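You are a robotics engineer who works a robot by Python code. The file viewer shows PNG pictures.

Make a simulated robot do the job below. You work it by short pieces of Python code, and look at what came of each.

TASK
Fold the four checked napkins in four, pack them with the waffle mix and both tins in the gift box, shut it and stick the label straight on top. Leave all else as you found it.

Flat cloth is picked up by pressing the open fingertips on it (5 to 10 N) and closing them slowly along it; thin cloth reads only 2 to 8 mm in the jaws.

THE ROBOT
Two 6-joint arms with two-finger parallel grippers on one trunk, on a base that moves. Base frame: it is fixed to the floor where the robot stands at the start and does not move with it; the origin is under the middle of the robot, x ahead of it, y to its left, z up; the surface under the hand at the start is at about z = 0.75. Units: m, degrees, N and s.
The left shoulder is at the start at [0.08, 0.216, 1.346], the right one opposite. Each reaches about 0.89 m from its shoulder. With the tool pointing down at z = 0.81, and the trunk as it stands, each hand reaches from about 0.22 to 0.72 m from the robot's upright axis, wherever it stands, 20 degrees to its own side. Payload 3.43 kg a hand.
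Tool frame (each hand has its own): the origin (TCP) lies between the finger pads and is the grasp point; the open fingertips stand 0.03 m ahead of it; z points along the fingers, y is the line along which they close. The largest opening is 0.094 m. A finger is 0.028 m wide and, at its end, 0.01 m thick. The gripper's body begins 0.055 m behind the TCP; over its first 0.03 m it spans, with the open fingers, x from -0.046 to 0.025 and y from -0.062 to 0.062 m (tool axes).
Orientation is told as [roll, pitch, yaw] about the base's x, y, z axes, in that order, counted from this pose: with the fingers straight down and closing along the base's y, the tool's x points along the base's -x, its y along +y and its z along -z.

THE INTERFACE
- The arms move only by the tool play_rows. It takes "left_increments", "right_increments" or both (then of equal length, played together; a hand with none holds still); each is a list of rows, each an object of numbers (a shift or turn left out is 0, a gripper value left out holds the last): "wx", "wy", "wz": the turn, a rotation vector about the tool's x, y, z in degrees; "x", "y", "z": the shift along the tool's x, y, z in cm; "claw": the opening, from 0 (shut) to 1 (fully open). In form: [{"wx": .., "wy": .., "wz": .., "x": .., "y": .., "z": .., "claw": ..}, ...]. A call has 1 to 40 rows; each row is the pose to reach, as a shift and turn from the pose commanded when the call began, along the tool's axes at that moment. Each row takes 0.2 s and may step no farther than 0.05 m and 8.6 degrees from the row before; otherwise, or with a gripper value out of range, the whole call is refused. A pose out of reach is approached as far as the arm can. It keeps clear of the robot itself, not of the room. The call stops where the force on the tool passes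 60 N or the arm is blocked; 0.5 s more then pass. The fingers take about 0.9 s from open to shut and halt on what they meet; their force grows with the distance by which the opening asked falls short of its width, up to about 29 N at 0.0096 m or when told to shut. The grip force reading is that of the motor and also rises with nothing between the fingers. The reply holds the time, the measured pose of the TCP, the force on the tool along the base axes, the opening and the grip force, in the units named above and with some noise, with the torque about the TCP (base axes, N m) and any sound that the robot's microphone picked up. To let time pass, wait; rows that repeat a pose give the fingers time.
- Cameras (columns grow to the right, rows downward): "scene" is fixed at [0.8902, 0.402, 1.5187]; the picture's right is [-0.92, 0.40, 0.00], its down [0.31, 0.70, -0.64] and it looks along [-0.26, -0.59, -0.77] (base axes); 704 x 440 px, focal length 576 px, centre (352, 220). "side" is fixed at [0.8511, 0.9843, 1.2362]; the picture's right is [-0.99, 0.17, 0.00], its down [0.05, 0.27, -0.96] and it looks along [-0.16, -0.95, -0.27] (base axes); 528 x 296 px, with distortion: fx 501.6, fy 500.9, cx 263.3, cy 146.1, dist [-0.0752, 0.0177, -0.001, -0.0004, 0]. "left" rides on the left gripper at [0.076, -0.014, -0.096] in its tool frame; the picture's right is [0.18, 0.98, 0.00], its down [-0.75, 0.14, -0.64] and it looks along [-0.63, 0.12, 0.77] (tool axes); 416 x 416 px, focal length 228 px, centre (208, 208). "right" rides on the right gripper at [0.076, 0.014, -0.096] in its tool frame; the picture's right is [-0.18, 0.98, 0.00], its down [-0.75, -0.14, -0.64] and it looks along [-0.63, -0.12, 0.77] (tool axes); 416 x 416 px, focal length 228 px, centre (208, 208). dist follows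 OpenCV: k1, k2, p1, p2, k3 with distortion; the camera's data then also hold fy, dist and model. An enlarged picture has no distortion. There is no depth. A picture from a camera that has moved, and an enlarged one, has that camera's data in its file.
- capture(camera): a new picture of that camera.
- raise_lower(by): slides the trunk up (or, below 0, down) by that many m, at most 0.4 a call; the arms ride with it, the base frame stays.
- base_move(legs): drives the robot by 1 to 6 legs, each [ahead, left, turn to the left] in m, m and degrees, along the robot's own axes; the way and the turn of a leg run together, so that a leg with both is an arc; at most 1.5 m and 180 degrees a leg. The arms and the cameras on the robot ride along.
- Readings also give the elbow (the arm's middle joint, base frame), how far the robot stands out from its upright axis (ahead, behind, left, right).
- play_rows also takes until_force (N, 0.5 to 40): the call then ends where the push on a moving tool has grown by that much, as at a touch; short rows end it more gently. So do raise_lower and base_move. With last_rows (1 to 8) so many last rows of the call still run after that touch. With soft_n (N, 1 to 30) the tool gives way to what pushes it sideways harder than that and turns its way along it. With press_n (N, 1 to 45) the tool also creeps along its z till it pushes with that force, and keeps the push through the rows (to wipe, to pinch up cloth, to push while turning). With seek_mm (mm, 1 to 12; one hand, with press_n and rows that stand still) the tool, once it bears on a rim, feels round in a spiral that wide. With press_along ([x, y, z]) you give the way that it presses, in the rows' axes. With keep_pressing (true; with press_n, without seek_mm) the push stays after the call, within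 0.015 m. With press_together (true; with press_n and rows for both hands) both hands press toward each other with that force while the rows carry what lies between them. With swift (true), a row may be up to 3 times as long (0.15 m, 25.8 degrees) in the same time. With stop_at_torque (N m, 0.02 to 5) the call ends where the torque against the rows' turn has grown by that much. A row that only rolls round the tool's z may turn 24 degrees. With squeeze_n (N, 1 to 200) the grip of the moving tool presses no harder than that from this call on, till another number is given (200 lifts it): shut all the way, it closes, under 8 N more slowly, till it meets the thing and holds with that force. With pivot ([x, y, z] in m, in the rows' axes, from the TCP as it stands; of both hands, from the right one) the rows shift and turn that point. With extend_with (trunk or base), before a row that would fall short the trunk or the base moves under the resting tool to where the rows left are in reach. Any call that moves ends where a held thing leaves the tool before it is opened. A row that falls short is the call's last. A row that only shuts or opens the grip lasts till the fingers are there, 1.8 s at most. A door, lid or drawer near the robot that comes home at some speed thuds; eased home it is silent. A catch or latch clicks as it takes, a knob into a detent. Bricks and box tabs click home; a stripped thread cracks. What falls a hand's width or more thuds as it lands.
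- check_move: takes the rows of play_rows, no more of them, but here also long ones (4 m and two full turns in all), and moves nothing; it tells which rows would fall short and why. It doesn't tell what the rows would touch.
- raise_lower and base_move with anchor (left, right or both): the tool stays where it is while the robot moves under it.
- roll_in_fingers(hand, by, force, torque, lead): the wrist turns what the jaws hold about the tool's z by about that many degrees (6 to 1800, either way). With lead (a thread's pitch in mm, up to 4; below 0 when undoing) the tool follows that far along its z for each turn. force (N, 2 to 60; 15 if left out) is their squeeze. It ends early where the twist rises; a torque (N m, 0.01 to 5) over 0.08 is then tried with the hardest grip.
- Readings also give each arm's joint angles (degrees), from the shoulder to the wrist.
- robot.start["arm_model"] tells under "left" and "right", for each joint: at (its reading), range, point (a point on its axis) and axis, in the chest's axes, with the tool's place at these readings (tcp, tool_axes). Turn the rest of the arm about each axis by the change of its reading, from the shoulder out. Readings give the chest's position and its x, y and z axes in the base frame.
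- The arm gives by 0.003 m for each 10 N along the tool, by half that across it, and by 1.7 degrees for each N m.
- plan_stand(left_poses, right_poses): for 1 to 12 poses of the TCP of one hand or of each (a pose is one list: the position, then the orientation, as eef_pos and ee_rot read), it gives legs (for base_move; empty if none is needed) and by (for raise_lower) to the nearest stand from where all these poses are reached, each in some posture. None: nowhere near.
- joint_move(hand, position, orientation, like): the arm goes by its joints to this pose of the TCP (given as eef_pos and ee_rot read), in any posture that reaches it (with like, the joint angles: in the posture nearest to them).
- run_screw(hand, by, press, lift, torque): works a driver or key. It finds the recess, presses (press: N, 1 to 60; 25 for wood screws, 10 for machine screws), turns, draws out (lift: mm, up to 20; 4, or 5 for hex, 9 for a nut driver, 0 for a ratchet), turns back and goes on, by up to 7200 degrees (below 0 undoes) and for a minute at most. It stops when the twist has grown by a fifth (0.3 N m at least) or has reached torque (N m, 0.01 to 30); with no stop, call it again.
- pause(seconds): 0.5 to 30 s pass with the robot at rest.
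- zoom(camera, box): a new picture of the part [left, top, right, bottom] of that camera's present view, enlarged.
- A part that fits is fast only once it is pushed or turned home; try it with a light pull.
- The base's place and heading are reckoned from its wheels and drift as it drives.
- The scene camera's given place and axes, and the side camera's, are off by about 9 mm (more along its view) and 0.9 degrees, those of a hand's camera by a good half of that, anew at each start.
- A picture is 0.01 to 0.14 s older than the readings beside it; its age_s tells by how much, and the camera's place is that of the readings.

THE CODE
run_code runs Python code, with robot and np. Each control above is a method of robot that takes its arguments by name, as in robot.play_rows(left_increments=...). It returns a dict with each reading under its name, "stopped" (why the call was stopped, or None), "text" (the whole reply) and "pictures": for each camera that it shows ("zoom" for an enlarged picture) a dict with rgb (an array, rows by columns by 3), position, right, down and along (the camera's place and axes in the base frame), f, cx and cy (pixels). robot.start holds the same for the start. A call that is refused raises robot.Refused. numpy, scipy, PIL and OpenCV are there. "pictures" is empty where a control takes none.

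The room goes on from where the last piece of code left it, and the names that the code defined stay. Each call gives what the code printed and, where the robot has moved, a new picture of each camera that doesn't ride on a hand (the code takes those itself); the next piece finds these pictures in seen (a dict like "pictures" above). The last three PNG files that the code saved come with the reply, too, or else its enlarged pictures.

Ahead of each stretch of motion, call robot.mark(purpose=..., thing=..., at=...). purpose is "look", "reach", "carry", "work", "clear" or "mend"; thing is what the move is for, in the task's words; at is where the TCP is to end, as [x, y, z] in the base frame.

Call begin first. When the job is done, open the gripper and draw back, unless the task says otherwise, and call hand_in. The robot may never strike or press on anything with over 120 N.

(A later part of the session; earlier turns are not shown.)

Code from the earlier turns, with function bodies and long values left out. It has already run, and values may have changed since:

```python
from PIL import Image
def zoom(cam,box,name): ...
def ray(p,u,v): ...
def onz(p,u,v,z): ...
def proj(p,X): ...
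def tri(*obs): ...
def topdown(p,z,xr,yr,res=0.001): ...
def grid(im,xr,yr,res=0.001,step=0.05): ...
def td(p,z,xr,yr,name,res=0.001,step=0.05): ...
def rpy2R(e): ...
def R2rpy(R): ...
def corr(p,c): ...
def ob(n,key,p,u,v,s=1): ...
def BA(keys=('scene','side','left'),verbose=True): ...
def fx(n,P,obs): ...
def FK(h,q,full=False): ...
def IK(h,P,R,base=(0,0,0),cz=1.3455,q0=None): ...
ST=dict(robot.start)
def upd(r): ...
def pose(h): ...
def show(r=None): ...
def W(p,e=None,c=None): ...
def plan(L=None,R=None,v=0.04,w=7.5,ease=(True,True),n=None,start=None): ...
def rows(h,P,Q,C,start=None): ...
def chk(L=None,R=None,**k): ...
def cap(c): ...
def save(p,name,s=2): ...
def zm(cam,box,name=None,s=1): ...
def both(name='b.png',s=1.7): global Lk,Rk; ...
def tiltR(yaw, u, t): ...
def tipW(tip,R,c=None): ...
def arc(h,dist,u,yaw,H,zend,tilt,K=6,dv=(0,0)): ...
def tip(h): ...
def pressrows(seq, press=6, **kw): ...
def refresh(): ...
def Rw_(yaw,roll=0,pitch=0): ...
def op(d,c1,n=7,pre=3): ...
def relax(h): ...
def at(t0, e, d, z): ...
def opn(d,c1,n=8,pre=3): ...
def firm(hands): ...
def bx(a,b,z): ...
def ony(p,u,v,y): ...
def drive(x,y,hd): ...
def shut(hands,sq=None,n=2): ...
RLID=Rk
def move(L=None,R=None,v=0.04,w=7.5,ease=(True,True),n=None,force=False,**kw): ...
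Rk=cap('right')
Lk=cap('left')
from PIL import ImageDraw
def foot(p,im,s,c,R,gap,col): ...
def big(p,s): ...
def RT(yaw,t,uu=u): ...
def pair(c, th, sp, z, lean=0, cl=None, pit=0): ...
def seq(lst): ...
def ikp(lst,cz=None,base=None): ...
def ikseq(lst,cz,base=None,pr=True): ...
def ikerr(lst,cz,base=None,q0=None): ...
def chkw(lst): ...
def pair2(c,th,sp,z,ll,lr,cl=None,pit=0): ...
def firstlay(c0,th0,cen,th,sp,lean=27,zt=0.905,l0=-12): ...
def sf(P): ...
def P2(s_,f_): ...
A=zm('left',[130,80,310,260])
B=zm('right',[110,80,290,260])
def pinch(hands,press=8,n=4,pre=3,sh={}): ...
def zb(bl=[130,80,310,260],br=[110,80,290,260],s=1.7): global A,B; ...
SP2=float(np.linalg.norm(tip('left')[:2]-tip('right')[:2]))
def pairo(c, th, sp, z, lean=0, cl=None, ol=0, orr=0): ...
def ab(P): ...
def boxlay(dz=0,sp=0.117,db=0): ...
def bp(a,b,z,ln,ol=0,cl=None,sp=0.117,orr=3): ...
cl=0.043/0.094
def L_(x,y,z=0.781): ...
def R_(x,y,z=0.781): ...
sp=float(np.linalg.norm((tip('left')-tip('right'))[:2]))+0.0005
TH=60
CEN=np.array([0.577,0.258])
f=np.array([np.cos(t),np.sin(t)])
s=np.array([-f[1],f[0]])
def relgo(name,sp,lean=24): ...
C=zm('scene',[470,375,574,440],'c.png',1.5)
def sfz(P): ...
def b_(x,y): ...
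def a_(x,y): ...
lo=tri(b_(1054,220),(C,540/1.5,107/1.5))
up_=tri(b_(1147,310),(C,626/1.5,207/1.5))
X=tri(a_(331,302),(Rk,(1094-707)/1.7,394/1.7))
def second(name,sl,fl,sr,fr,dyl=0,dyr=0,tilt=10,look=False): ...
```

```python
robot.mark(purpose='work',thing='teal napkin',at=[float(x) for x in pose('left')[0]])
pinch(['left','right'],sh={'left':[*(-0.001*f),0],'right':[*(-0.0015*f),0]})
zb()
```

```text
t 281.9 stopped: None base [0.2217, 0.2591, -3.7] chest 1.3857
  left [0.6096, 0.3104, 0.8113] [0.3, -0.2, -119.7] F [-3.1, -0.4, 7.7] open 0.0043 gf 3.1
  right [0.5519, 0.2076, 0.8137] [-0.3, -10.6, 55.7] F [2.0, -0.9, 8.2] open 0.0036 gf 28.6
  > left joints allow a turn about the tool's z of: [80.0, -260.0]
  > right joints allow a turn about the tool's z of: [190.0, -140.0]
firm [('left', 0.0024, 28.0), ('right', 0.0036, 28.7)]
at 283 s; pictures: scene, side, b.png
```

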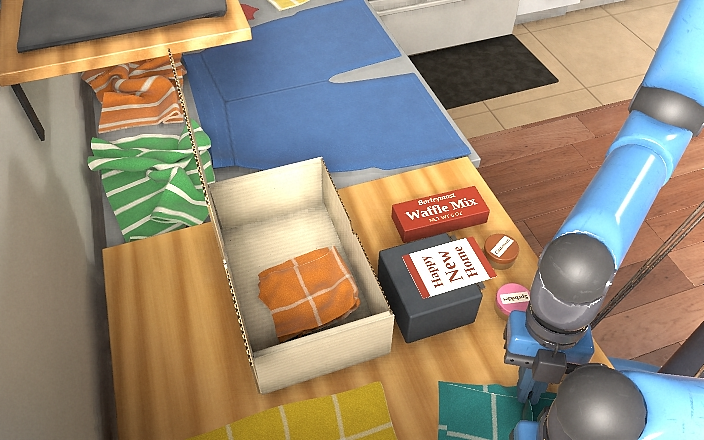

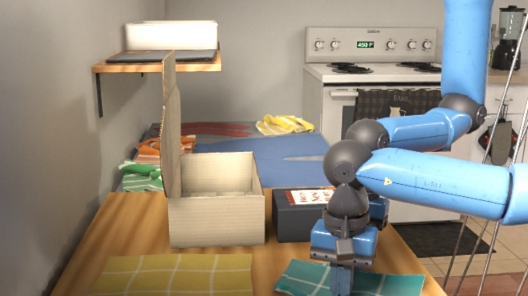

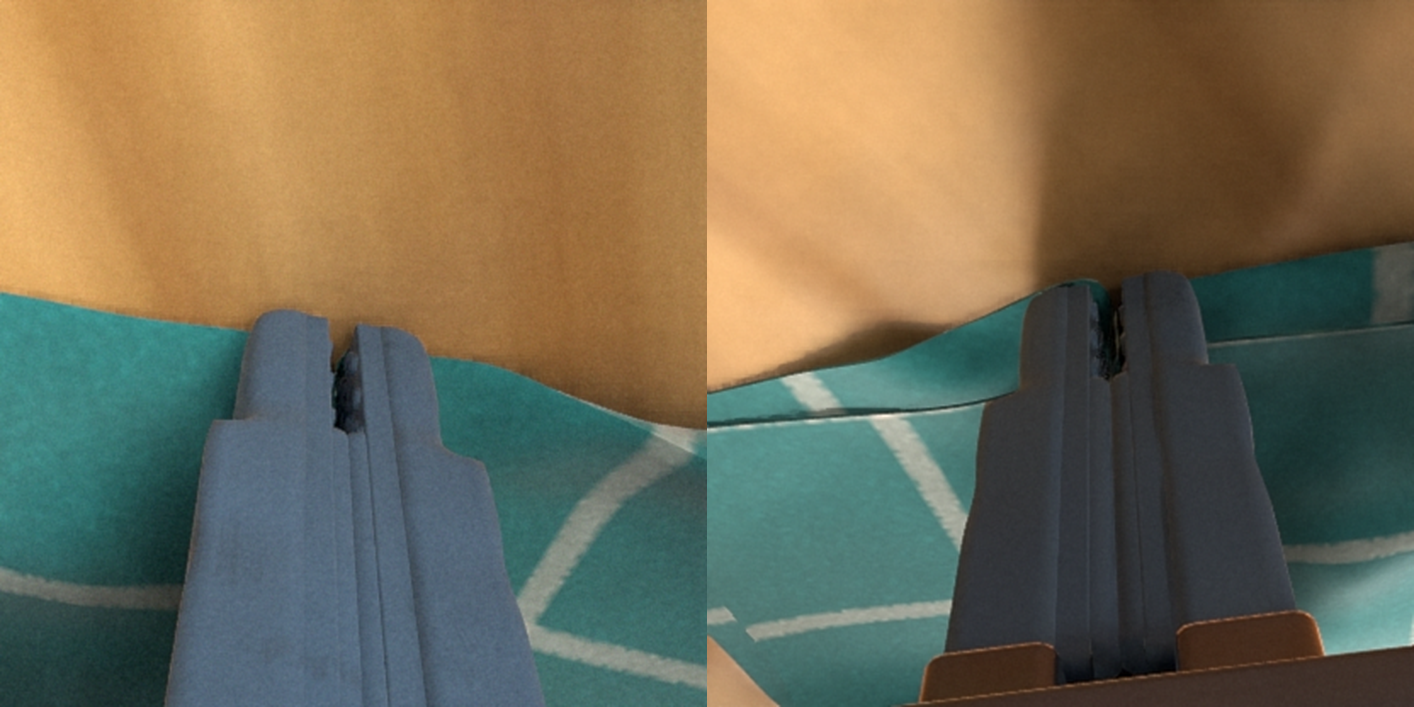

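```python
def tobox(name,zh,bl=-0.058):
    global SP2
    SP2=float(np.linalg.norm(tip('left')[:2]-tip('right')[:2]));c0=(tip('left')+tip('right'))[:2]/2;th=TH-90
    lift=[pairo(c0,th,SP2,0.82,-2,None,0,8),pairo(c0,th+2,SP2+0.001,0.88,-8,None,0,6),pairo(c0+[0.02,0],th+8,SP2+0.001,0.95,-22,None,0,5)]
    over=[pairo([0.69,0.21],-12,SP2,1.015,-38,None,0,4),pairo([0.77,0.10],-6,SP2,1.025,-42,None,0,4),bp(0.13,bl,1.012,-42,0,None,SP2),bp(0.153,bl,max(0.965,zh+0.02),-41,0,None,SP2),bp(0.168,bl,zh,-40,0,None,SP2)]
    v=lift+over
    robot.mark(purpose='carry',thing=name,at=[float(x) for x in v[-1][0][0]])
    move(*seq(v),v=[0.02,0.03,0.035,0.04,0.04,0.035,0.03,0.025],w=7)
tobox('teal napkin',0.922)
C=zm('scene',[200,190,400,390],'c.png',1.6)
zb([40,50,280,290],[130,50,370,290])
```

```text
t 287.8 stopped: None base [0.2217, 0.2591, -3.7] chest 1.3857
  left [0.8353, 0.0102, 0.9435] [40.0, 0.3, -94.4] F [-3.0, -3.0, 0.5] open 0.0024 gf 27.8
  right [0.8302, -0.1011, 0.9422] [-39.8, -2.0, 87.8] F [0.1, 0.8, 2.0] open 0.0029 gf 29.5
  > left joints allow a turn about the tool's z of: [130.0, -210.0]
  > right joints allow a turn about the tool's z of: [270.0, -60.0]
at 288 s; pictures: scene, side, c.png, b.png
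```

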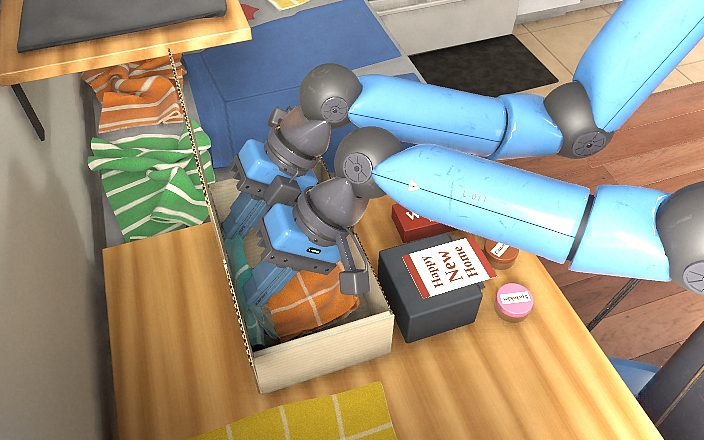

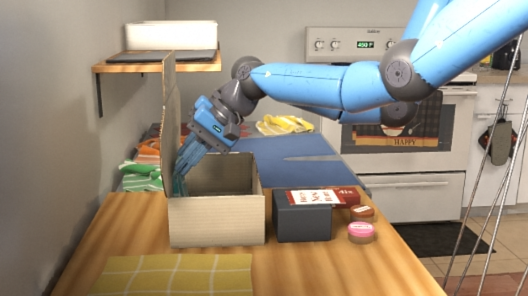

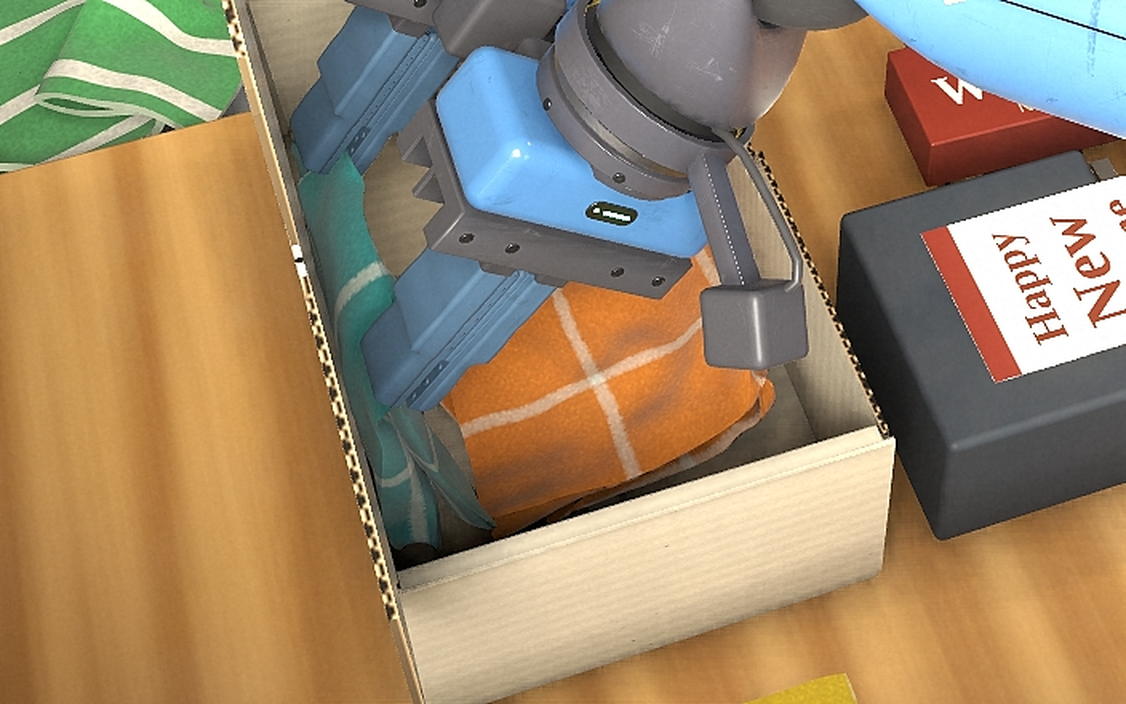

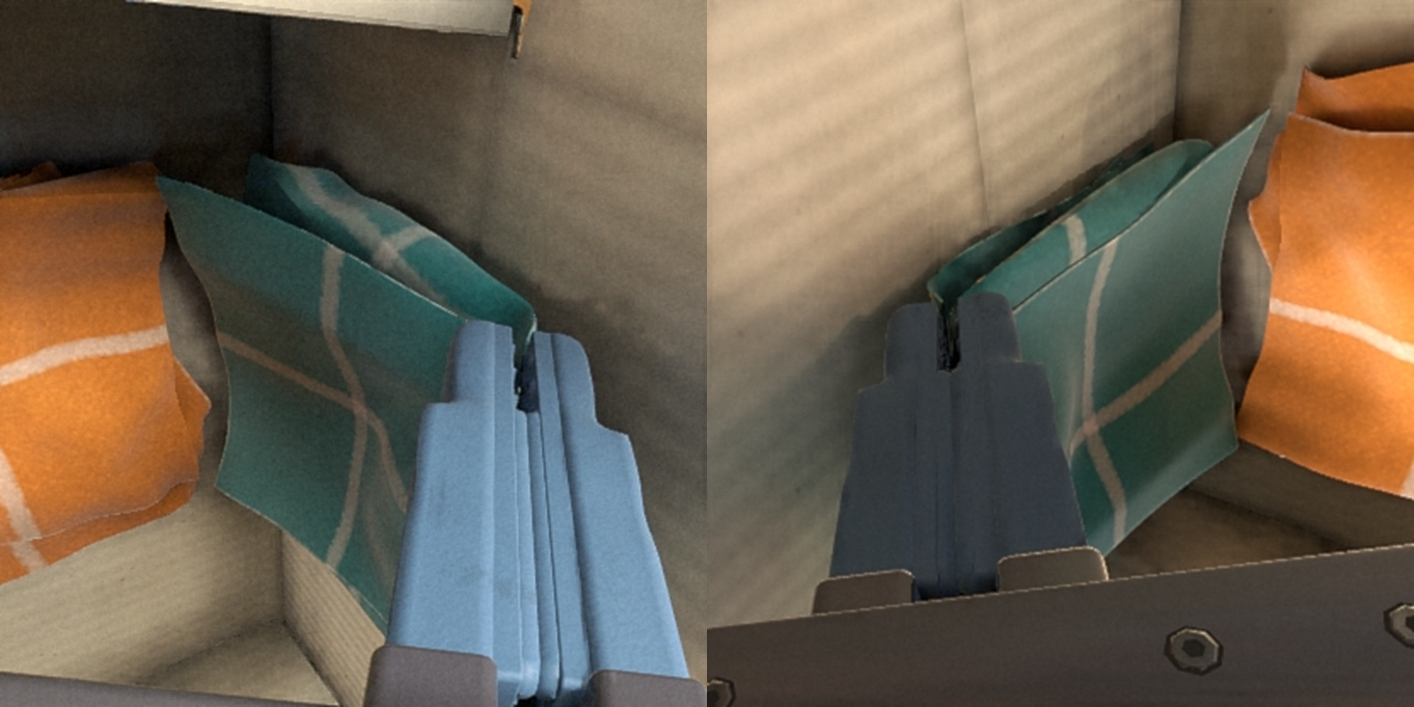

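```python
for a1,b1 in(((158,177),(1238,448)),((217,487),(1270,110))):
    X=tri(a_(*a1),b_(*b1));print(ab(X[0]),X[1])
X=tri(a_(165,332),b_(1268,303));print('orange edge',ab(X[0]),X[1])
print(ab(tip('left')),ab(tip('right')),SP2)
```

```text
(0.144, -0.0577, 0.8017) [0.0005, 0.0005]
(0.1516, -0.1776, 0.7961) [0.0, 0.0]
orange edge (0.145, -0.1127, 0.7867) [0.0013, 0.0013]
(0.1667, -0.0591, 0.9205) (0.1695, -0.169, 0.9192) 0.112028137472268
at 288 s; pictures: none, as the robot has not moved
```

```python
def laybox(name,z0,z1,a1=0.048,b0=-0.058,b1=-0.072,ln1=-10):
    ks=(0.0,0.22,0.48,0.75,1.0);v=[]
    for k in ks:
        v.append(bp(0.166+(a1-0.166)*k,b0+(b1-b0)*min(1,1.5*k),z0+(z1-z0)*k,-39+(ln1+39)*k,7*k,None,SP2))
    out=[bp(a1+0.002,b1,z1+0.035,ln1,7,0.2,SP2),bp(a1+0.008,b1+0.005,max(0.905,z1+0.06),-13,5,0.25,SP2),bp(a1+0.01,b1+0.015,0.93,-17,3,0.3,SP2)]
    t_=chkw(v+out)
    if 'every row' not in t_: print(t_);return
    robot.mark(purpose='carry',thing=name,at=[float(x) for x in v[-1][0][0]])
    move(*seq(v),v=0.019,w=6,quiet=True,force=True)
    robot.mark(purpose='clear',thing=name,at=[float(x) for x in out[-1][0][0]])
    move(*seq([bp(a1,b1,z1+0.0005,ln1,7,0.2,SP2)]),n=2,hold=1,ease=(False,False),quiet=True,squeeze_n=200,force=True)
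    move(*seq(out),v=0.03,w=7,force=True)
laybox('teal napkin',0.903,0.822)
C=zm('scene',[200,190,400,390],'c.png',1.6)
both()
```

```text
t 293.4 stopped: None base [0.2218, 0.2591, -3.7] chest 1.3857
  left [0.7382, 0.0213, 0.9583] [16.7, -2.9, -95.1] F [-2.7, 0.0, -1.0] open 0.0293 gf 0.0
  right [0.7287, -0.094, 0.9585] [-17.1, -3.1, 86.4] F [0.5, 1.7, 1.0] open 0.0269 gf 0.2
  > left joints allow a turn about the tool's z of: [120.0, -210.0]
  > right joints allow a turn about the tool's z of: [270.0, -60.0]
at 293 s; pictures: scene, side, c.png, b.png
```

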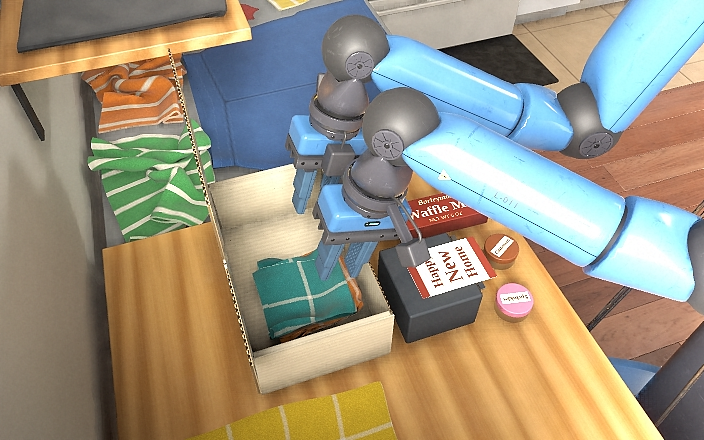

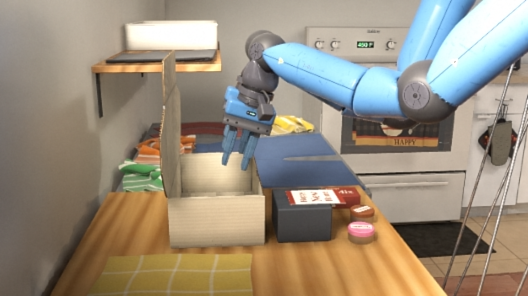

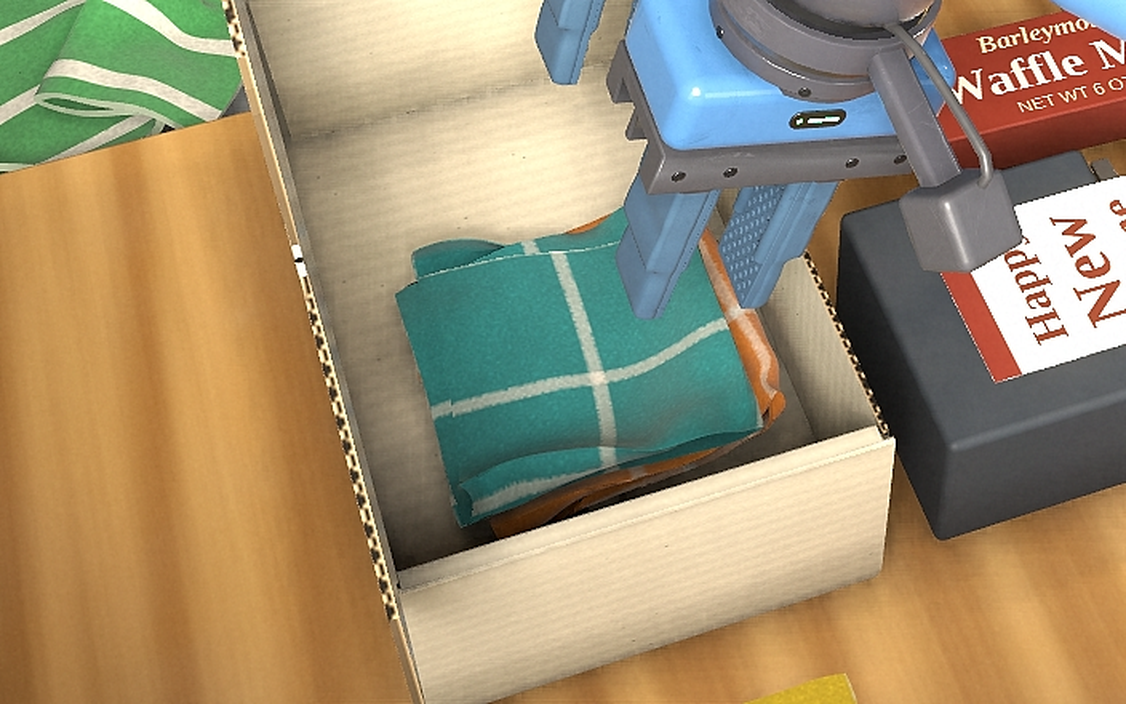

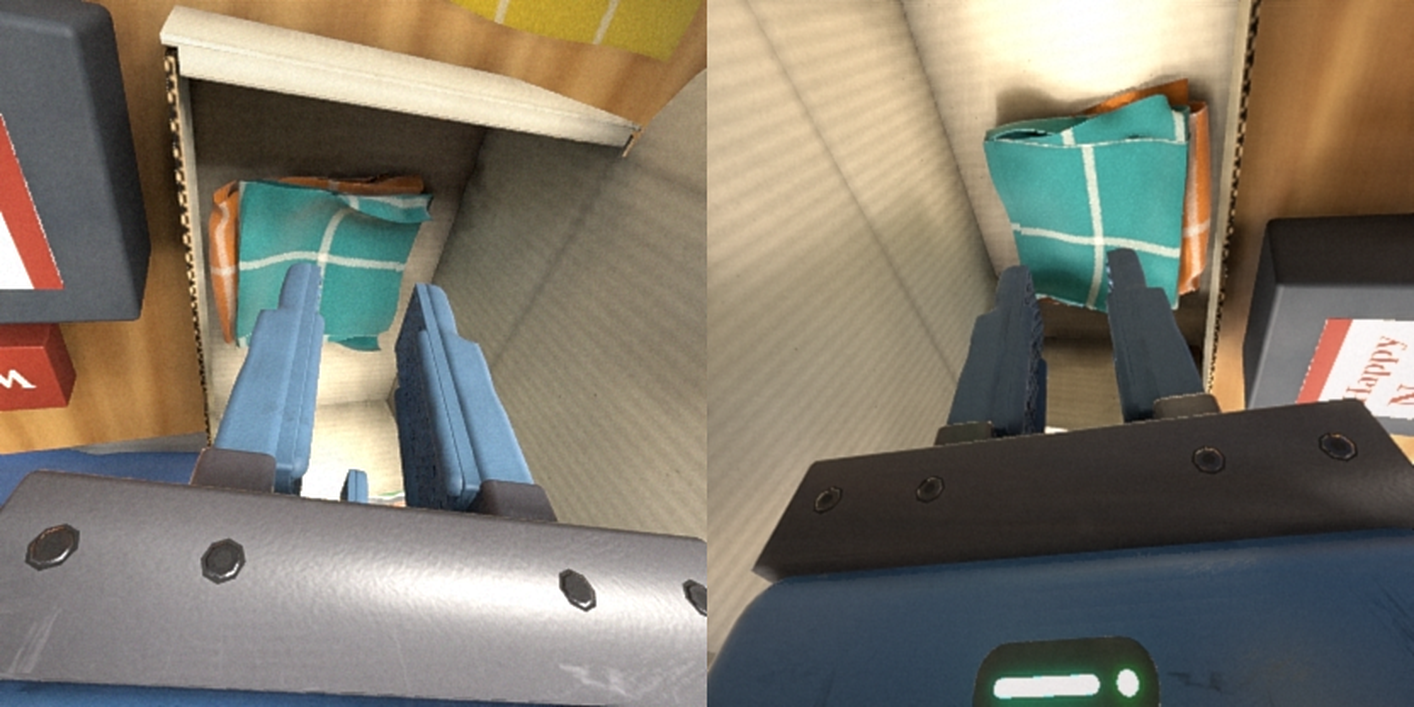

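```python
X=tri((Lk,323/1.7,262/1.7),(Rk,(1098-707)/1.7,241/1.7),(C,598/1.6,379/1.6));print(ab(X[0]),X[1])
X=tri((Lk,240/1.7,182/1.7),(C,762/1.6,430/1.6));print(ab(X[0]),X[1])
print(ST['stands out'])
wl=tipW([0.903,0.640,0.781],Rw_(-95));
for bs in((0.25,0.30,6),(0.255,0.31,5),(0.26,0.30,4),(0.25,0.32,3),(0.245,0.29,6)):
    for cz in(1.386,1.34):
        o=[]
        for orr in(0,8):
            wr=tipW([0.882,0.405,0.781],tiltR(85,[-0.087,-0.996],orr));o.append(ikerr([[wl,wr]],cz,bs)[0])
        print(bs,cz,o[0],o[1][1])
print(robot.plan_stand(left_poses=[[0.903,0.64,0.811,0,0,-95]],right_poses=[[0.882,0.405,0.811,0,0,85]])['text'])
```

```text
(0.0827, -0.1154, 0.7957) [0.0019, 0.0015, 0.0027]
(0.0267, -0.0639, 0.8021) [0.0011, 0.0011]
[0.56, 0.39, 0.38, 0.43]
(0.25, 0.3, 6) 1.386 [(12, -60, -106, 21.0), (12, -60, -54, 25.6)] (12, -57, -60, 14.8)
(0.25, 0.3, 6) 1.34 [(12, -67, -106, 3.6), (12, -67, -54, 8.2)] (25, -70, -59, 0.0)
(0.255, 0.31, 5) 1.386 [(12, -61, -105, 14.2), (12, -60, -55, 22.1)] (12, -58, -61, 11.5)
(0.255, 0.31, 5) 1.34 [(25, -75, -105, 0.0), (12, -67, -55, 4.6)] (30, -73, -59, 0.0)
(0.26, 0.3, 4) 1.386 [(12, -62, -106, 10.0), (12, -60, -54, 25.2)] (12, -57, -60, 14.3)
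(0.26, 0.3, 4) 1.34 [(32, -78, -106, 0.0), (12, -67, -54, 7.7)] (26, -70, -58, 0.0)
(0.25, 0.32, 3) 1.386 [(12, -62, -104, 11.6), (12, -60, -56, 27.0)] (12, -57, -62, 16.8)
(0.25, 0.32, 3) 1.34 [(29, -77, -104, 0.0), (12, -66, -56, 9.6)] (20, -68, -61, 0.0)
(0.245, 0.29, 6) 1.386 [(12, -60, -106, 25.5), (12, -59, -54, 31.7)] (12, -56, -60, 20.9)
(0.245, 0.29, 6) 1.34 [(12, -67, -106, 8.1), (12, -66, -54, 14.4)] (12, -63, -59, 3.0)
legs: None
by: None
at 293 s; pictures: scene, side
```

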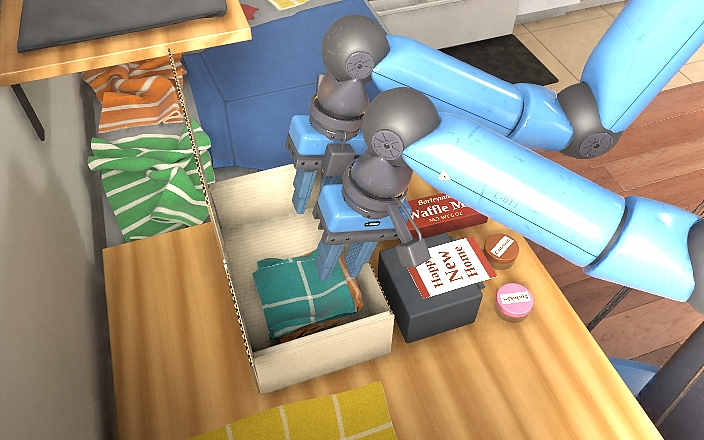

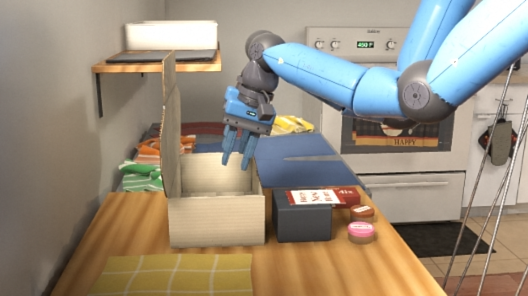

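```python
BS0=(0.2217,0.2591,-3.7);BS1=(0.252,0.305,6)
wr=tipW([0.882,0.405,0.781],Rw_(85))
print(ikerr([[wl,wr]],1.285,BS1),ikerr([pair([0.892,0.522],-5,0.236,0.825,0)],1.285,BS1))
v=[pairo([0.70,0.10],-6,0.14,0.935,-14,0.36,2,2),pairo([0.73,0.27],-10,0.19,0.93,-8,cl),pairo([0.79,0.40],-14,0.232,0.926,-3,cl)]
print(chkw(v))
robot.mark(purpose='reach',thing='purple napkin',at=[0.903,0.64,0.855])
move(*seq(v),v=0.045,w=7,quiet=True)
drive(*BS1)
both()
```

```text
[[(41, -88, -105, 0.0), (38, -86, -54, 0.0)]] [[(51, -97, -105, 0.0), (48, -95, -54, 0.0)]]
every row is in reach
t 298.1 stopped: None base [0.2541, 0.3051, 5.9] chest 1.3856
  left [0.7952, 0.6568, 0.9549] [3.2, -0.2, -94.3] F [-0.4, -1.7, -1.1] open 0.0434 gf 0.1
  right [0.7769, 0.4257, 0.9541] [-3.1, 0.4, 85.8] F [0.1, -0.1, 0.0] open 0.0427 gf 0.1
at 298 s; pictures: scene, side, b.png
```

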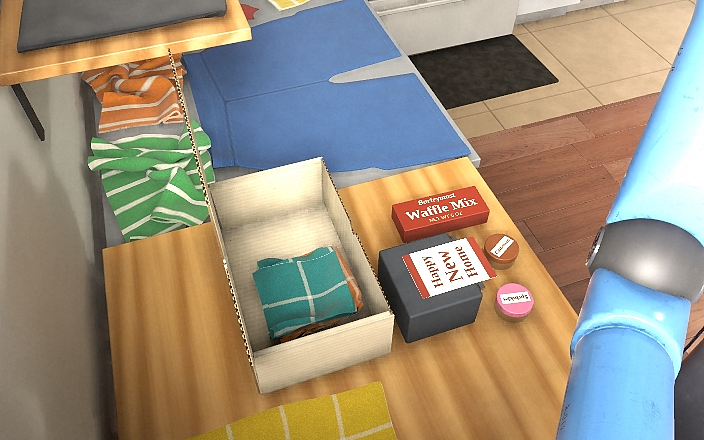

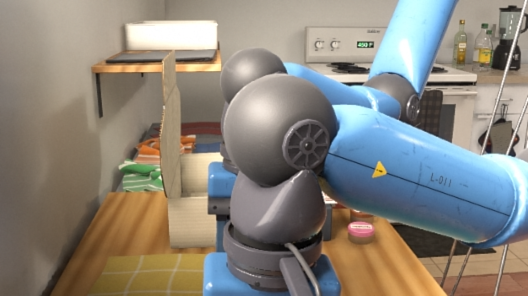

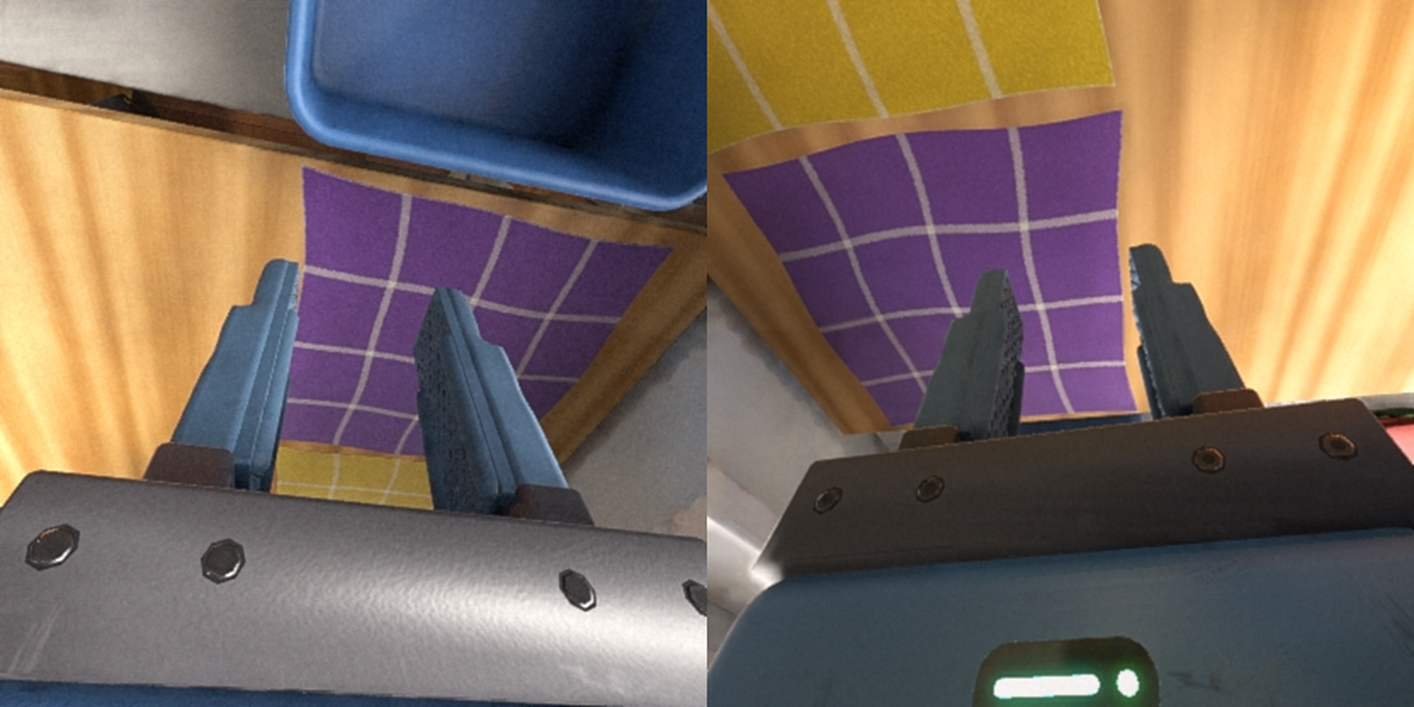

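```python
print(Lk['position'],Rk['position'])
print('purple L',L_(302,166),L_(407,195),L_(508,216),L_(597,239),L_(675,248))
print('purple R',R_(1122,110),R_(1011,127),R_(900,133),R_(802,156),R_(724,174))
print('yellow',R_(1114,85),R_(997,97),R_(885,117),R_(778,128))
for z in(0.85,0.88,0.91,0.94): print(z,L_(286,90,z),L_(330,143,z),L_(500,178,z),L_(670,210,z))
B=zm('right',[130,215,330,290],'c.png',2.5)
A=zm('left',[130,0,416,200],'a.png',2.2)
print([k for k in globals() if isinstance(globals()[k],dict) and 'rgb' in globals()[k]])
```

```text
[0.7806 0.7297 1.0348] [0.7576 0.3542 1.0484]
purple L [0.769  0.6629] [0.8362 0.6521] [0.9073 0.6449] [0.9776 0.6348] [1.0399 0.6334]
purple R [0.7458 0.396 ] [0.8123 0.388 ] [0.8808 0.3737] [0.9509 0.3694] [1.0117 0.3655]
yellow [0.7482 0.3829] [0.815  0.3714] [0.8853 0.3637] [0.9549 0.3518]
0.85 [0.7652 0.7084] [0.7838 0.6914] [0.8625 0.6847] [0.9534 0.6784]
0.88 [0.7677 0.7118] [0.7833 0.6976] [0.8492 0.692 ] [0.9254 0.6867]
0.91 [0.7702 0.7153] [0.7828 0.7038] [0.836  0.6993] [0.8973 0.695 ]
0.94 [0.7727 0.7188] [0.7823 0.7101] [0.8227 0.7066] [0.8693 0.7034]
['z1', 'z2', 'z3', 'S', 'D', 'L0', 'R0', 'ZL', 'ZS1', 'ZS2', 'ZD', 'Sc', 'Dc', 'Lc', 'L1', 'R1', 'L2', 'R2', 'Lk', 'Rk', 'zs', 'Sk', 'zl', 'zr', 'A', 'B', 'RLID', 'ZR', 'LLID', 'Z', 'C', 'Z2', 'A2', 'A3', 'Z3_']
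at 298 s; pictures: c.png, a.png
```

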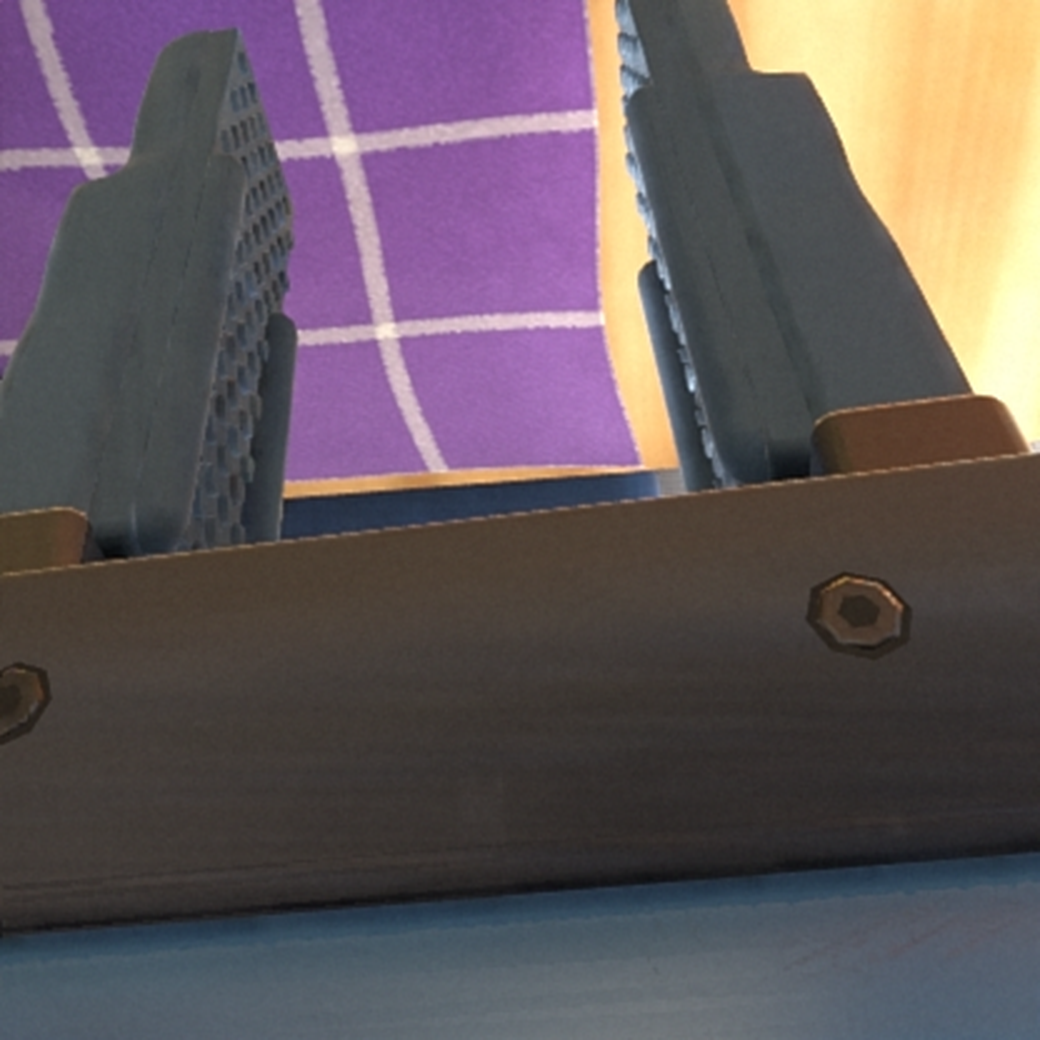

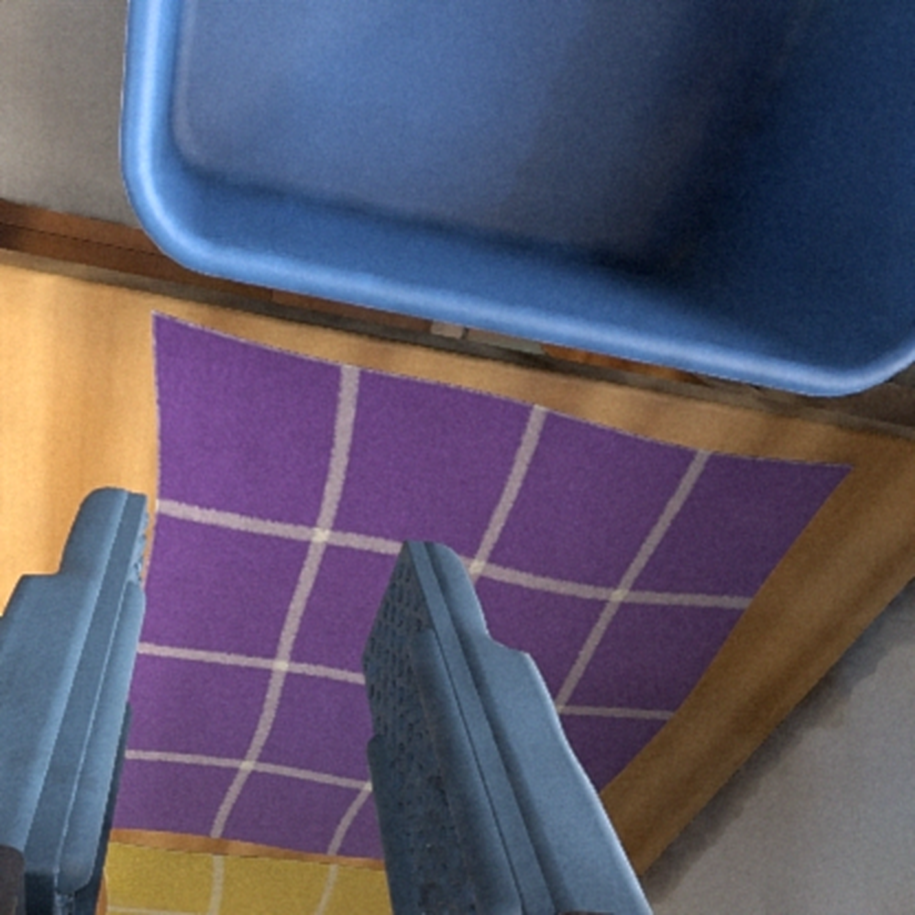

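```python
names=['L0','R0','ZL','Lc','L1','R1','L2','R2','zl','zr','RLID','LLID']
ims=[]
for n in names:
    p=globals()[n];im=Image.fromarray(p['rgb']).resize((360,360));d=ImageDraw.Draw(im);d.text((5,5),n,fill='red')
    q=np.array(proj(p,[0.78,0.70,0.88]))*360/p['rgb'].shape[1];d.ellipse([q[0]-4,q[1]-4,q[0]+4,q[1]+4],outline='red');ims.append(im);print(n,np.round(p['position'],2),q.round())
sh=Image.new('RGB',(1440,1080))
for i,im in enumerate(ims): sh.paste(im,(360*(i%4),360*(i//4)))
sh.save('t.png')
```

```text
L0 [0.42 0.1  0.99] [451. 328.]
R0 [ 0.41 -0.32  0.99] [1262.  245.]
ZL [0.46 0.44 0.91] [2242.  314.]
Lc [0.42 0.1  0.97] [468. 342.]
L1 [0.52 0.34 1.01] [402. 280.]
R1 [ 0.49 -0.07  1.03] [1137.  150.]
L2 [0.48 0.45 0.95] [-529.  664.]
R2 [0.45 0.08 0.97] [122. 364.]
zl [0.54 0.39 0.89] [-8183.  1261.]
zr [0.59 0.24 0.91] [-668.  982.]
RLID [0.52 0.24 1.13] [419. -36.]
LLID [0.57 0.42 0.87] [14923.  3719.]
at 298 s; pictures: t.png
```

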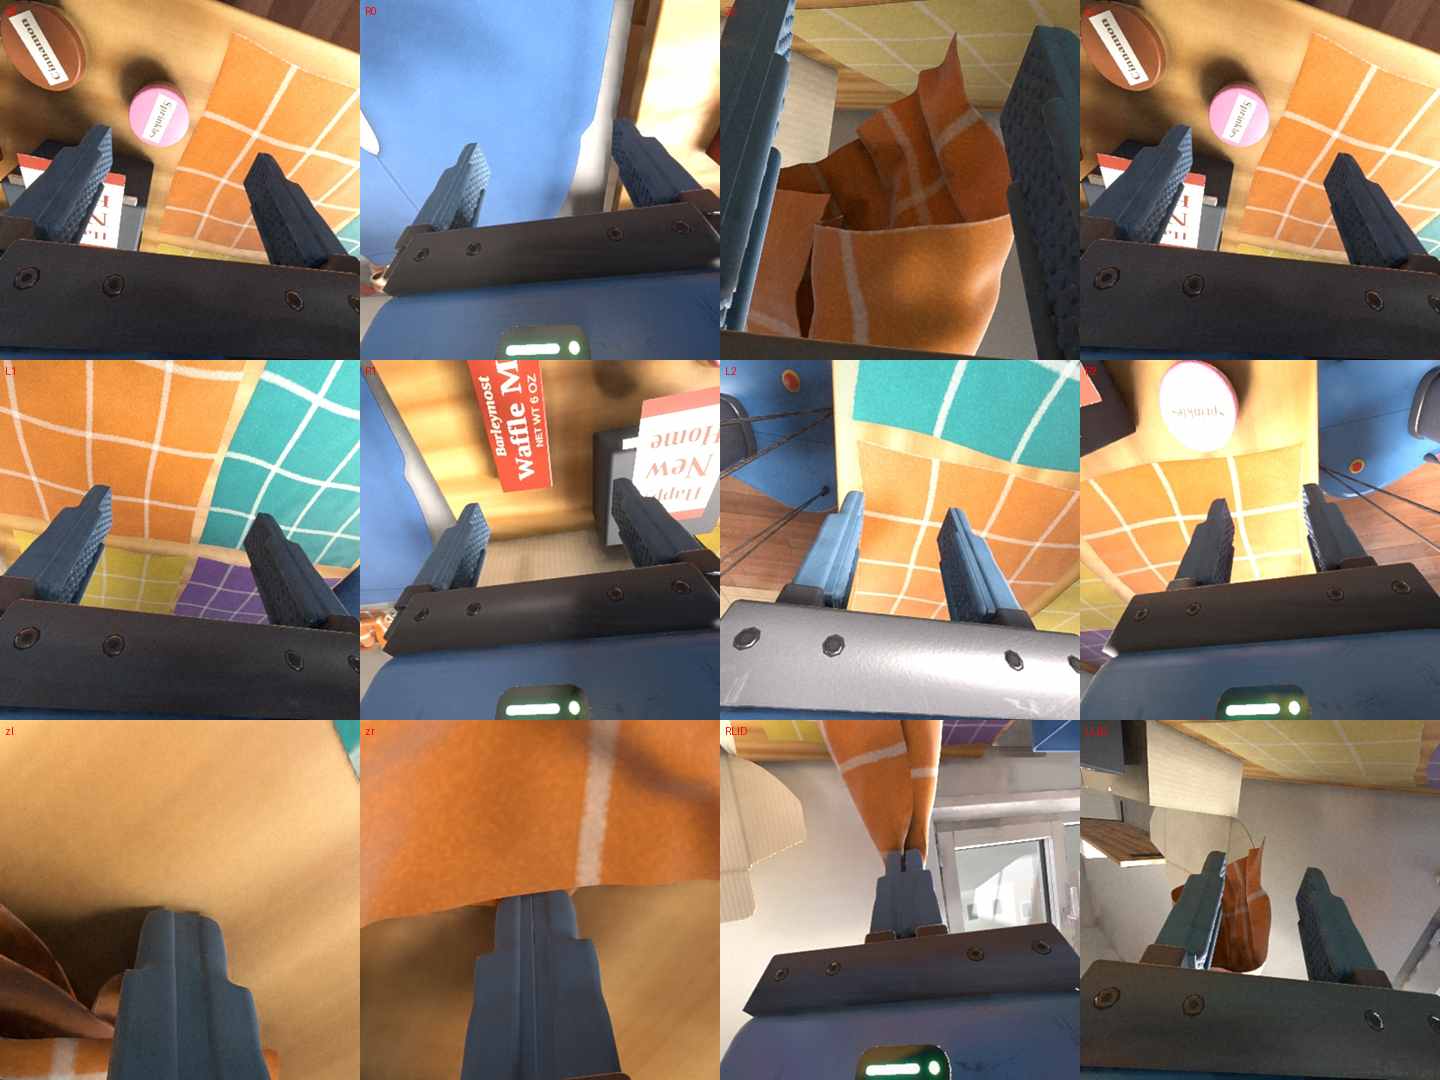

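```python
im=Image.fromarray(RLID['rgb']).crop((330,0,416,70)).resize((860,700),Image.LANCZOS);d=ImageDraw.Draw(im)
for z in(0.84,0.86,0.88,0.90,0.92,0.94,0.96):
    pts=[np.array(proj(RLID,onz(Lk,x/1.7,y/1.7,z))) for x,y in((500,174),(600,194),(660,205),(690,200),(706,188))]
    pts=[((p[0]-330)*10,p[1]*10) for p in pts];d.line(pts,fill='red');d.text(pts[2],str(z),fill='yellow')
im.save('t.png')
```

```text
at 298 s; pictures: t.png
```

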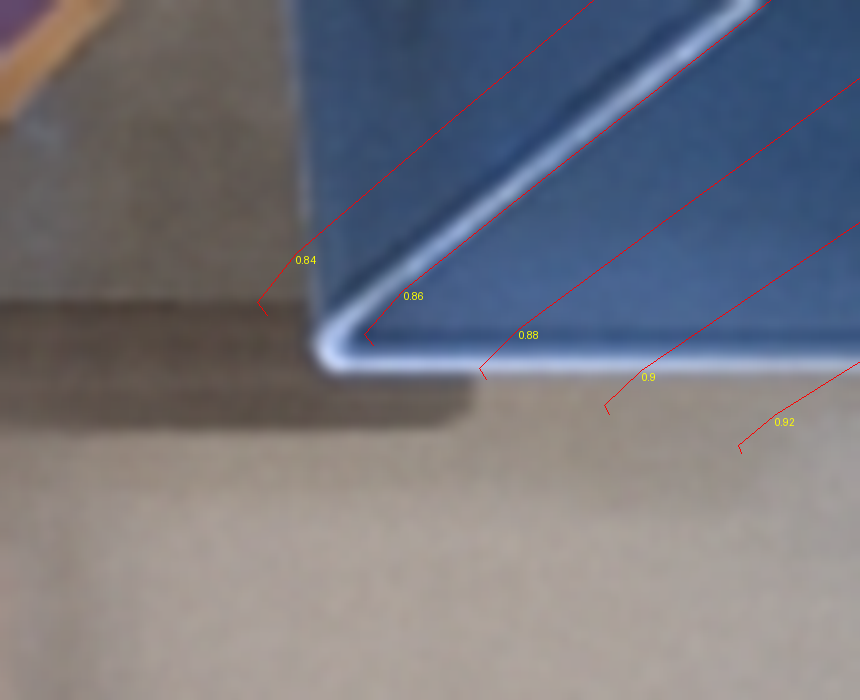

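```python
print('edge mids',L_(294,345),L_(576,381),R_(1122,298),R_(818,330),'centre',L_(445,362),R_(957,308))
robot.mark(purpose='reach',thing='purple napkin',at=[0.902,0.63,0.85])
r=upd(robot.raise_lower(by=-0.095));show(r)
move(L=[tipW([0.902,0.629,0.818],Rw_(-96),cl)],R=[tipW([0.877,0.391,0.818],Rw_(84),cl)],v=0.035)
both()
```

```text
edge mids [0.7658 0.5229] [1.0319 0.4975] [0.7663 0.5233] [1.0348 0.4952] centre [0.8989 0.5128] [0.9012 0.502 ]
t 299.9 stopped: None base [0.2522, 0.3027, 5.8] chest 1.291
  left [0.7947, 0.6544, 0.8615] [3.2, 0.0, -94.3] F [-2.4, -2.1, -1.3] open 0.0434 gf 0.0
  right [0.7763, 0.4235, 0.8605] [-3.1, 0.3, 85.8] F [0.3, -0.8, 0.9] open 0.0427 gf 0.0
t 302.0 stopped: None base [0.2522, 0.3026, 5.8] chest 1.291
  left [0.9016, 0.6302, 0.8475] [0.1, 0.1, -95.8] F [-0.6, -0.6, -0.3] open 0.0434 gf 0.1
  right [0.8775, 0.392, 0.8465] [-0.1, 0.0, 84.1] F [-1.2, -1.1, 0.7] open 0.0427 gf 0.2
  > left joints allow a turn about the tool's z of: [60.0, -270.0]
  > right joints allow a turn about the tool's z of: [220.0, -110.0]
at 302 s; pictures: scene, side, b.png
```

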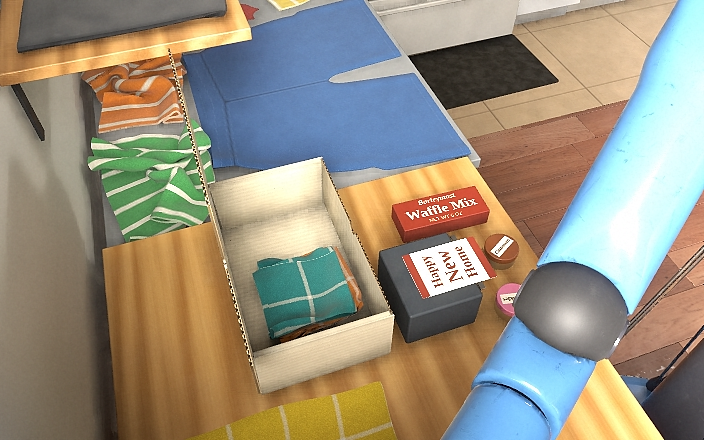

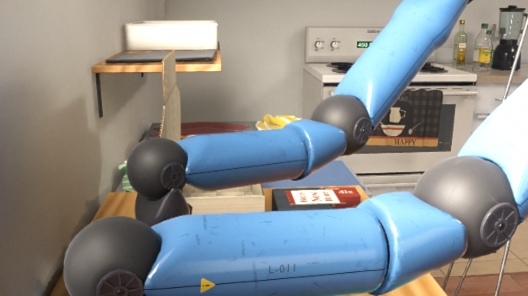

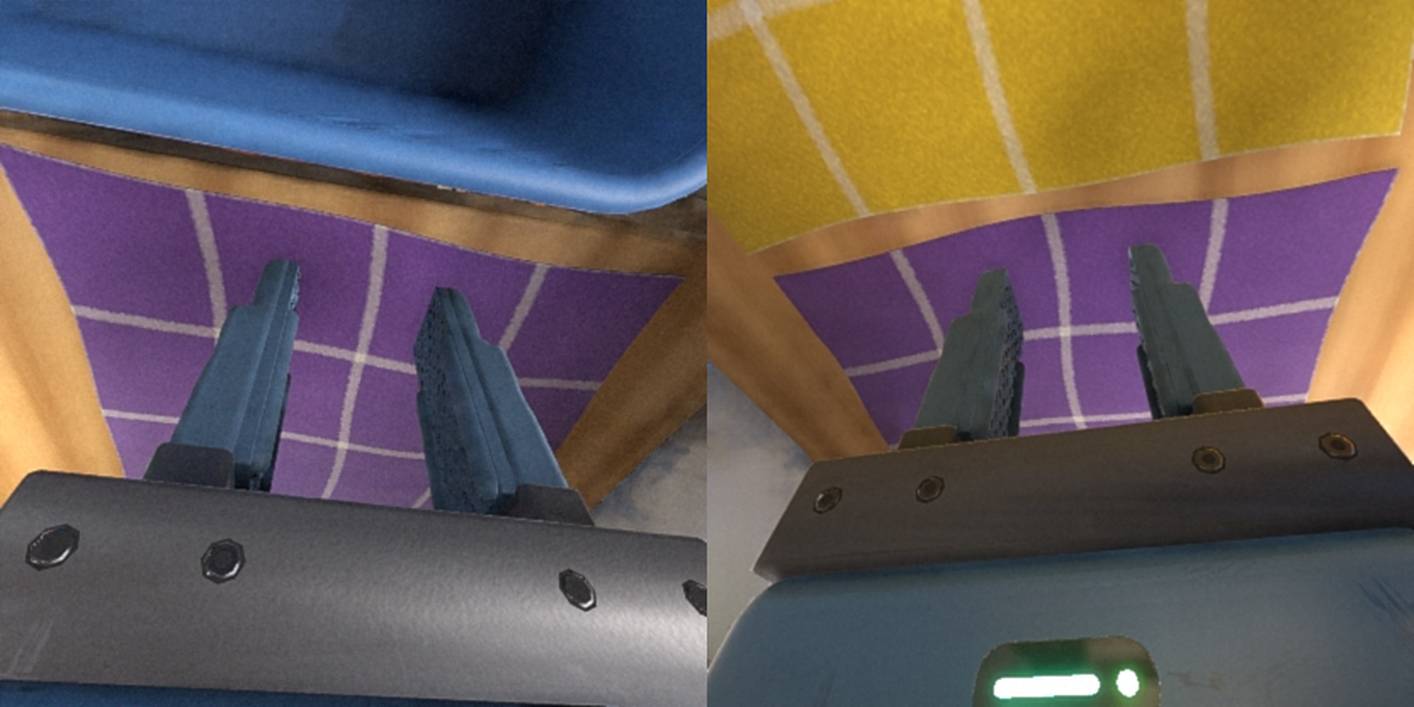

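```python
print('left',L_(0,144),L_(196,190),L_(381,226),L_(543,264),L_(685,277),'near mid',L_(104,413),'c',L_(343,445))
print('right',R_(1398,168),R_(1220,199),R_(1048,213),R_(896,252),R_(773,275),'near mid',R_(1307,401),'c',R_(1079,421))
print('yellow',R_(1401,133),R_(1209,158),R_(1027,192),R_(864,215),R_(747,250))
X=tri((Lk,620/1.7,212/1.7),(A,830/2.2,393/2.2));print(X)
```

```text
left [0.7745 0.6637] [0.8387 0.654 ] [0.908  0.6464] [0.9768 0.6361] [1.0388 0.6354] near mid [0.7657 0.5261] c [0.9023 0.5089]
right [0.7483 0.3966] [0.8143 0.3889] [0.8825 0.3744] [0.9519 0.3715] [1.0122 0.3652] near mid [0.7682 0.5265] c [0.904  0.5048]
yellow [0.7502 0.3836] [0.8178 0.3721] [0.8879 0.364 ] [0.9556 0.3533] [1.014  0.3519]
(array([0.9489, 0.679 , 0.8498]), [0.0005, 0.0005])
at 302 s; pictures: none, as the robot has not moved
```

```python
pL=np.array([0.9015,0.6315]);pR=np.array([0.878,0.3925])
robot.mark(purpose='reach',thing='purple napkin',at=[float(pL[0]),float(pL[1]),0.811])
move(L=[tipW([*pL,0.785],Rw_(-96),cl)],R=[tipW([*pR,0.785],Rw_(83),cl)],v=0.02,quiet=True,squeeze_n=200)
robot.mark(purpose='work',thing='purple napkin',at=[float(pL[0]),float(pL[1]),0.811])
pinch(['left','right'])
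zb()
```

```text
t 313.3 stopped: None base [0.2522, 0.3026, 5.8] chest 1.291
  left [0.9011, 0.631, 0.8111] [0.3, 0.1, -96.0] F [-3.2, -1.8, 8.1] open 0.0019 gf 29.2
  right [0.8769, 0.3923, 0.8111] [0.1, 0.0, 83.1] F [-2.5, 0.4, 7.2] open 0.0043 gf 3.3
  > left joints allow a turn about the tool's z of: [60.0, -270.0]
  > right joints allow a turn about the tool's z of: [220.0, -110.0]
firm [('left', 0.0019, 29.5), ('right', 0.0019, 27.8)]
at 314 s; pictures: scene, side, b.png
```

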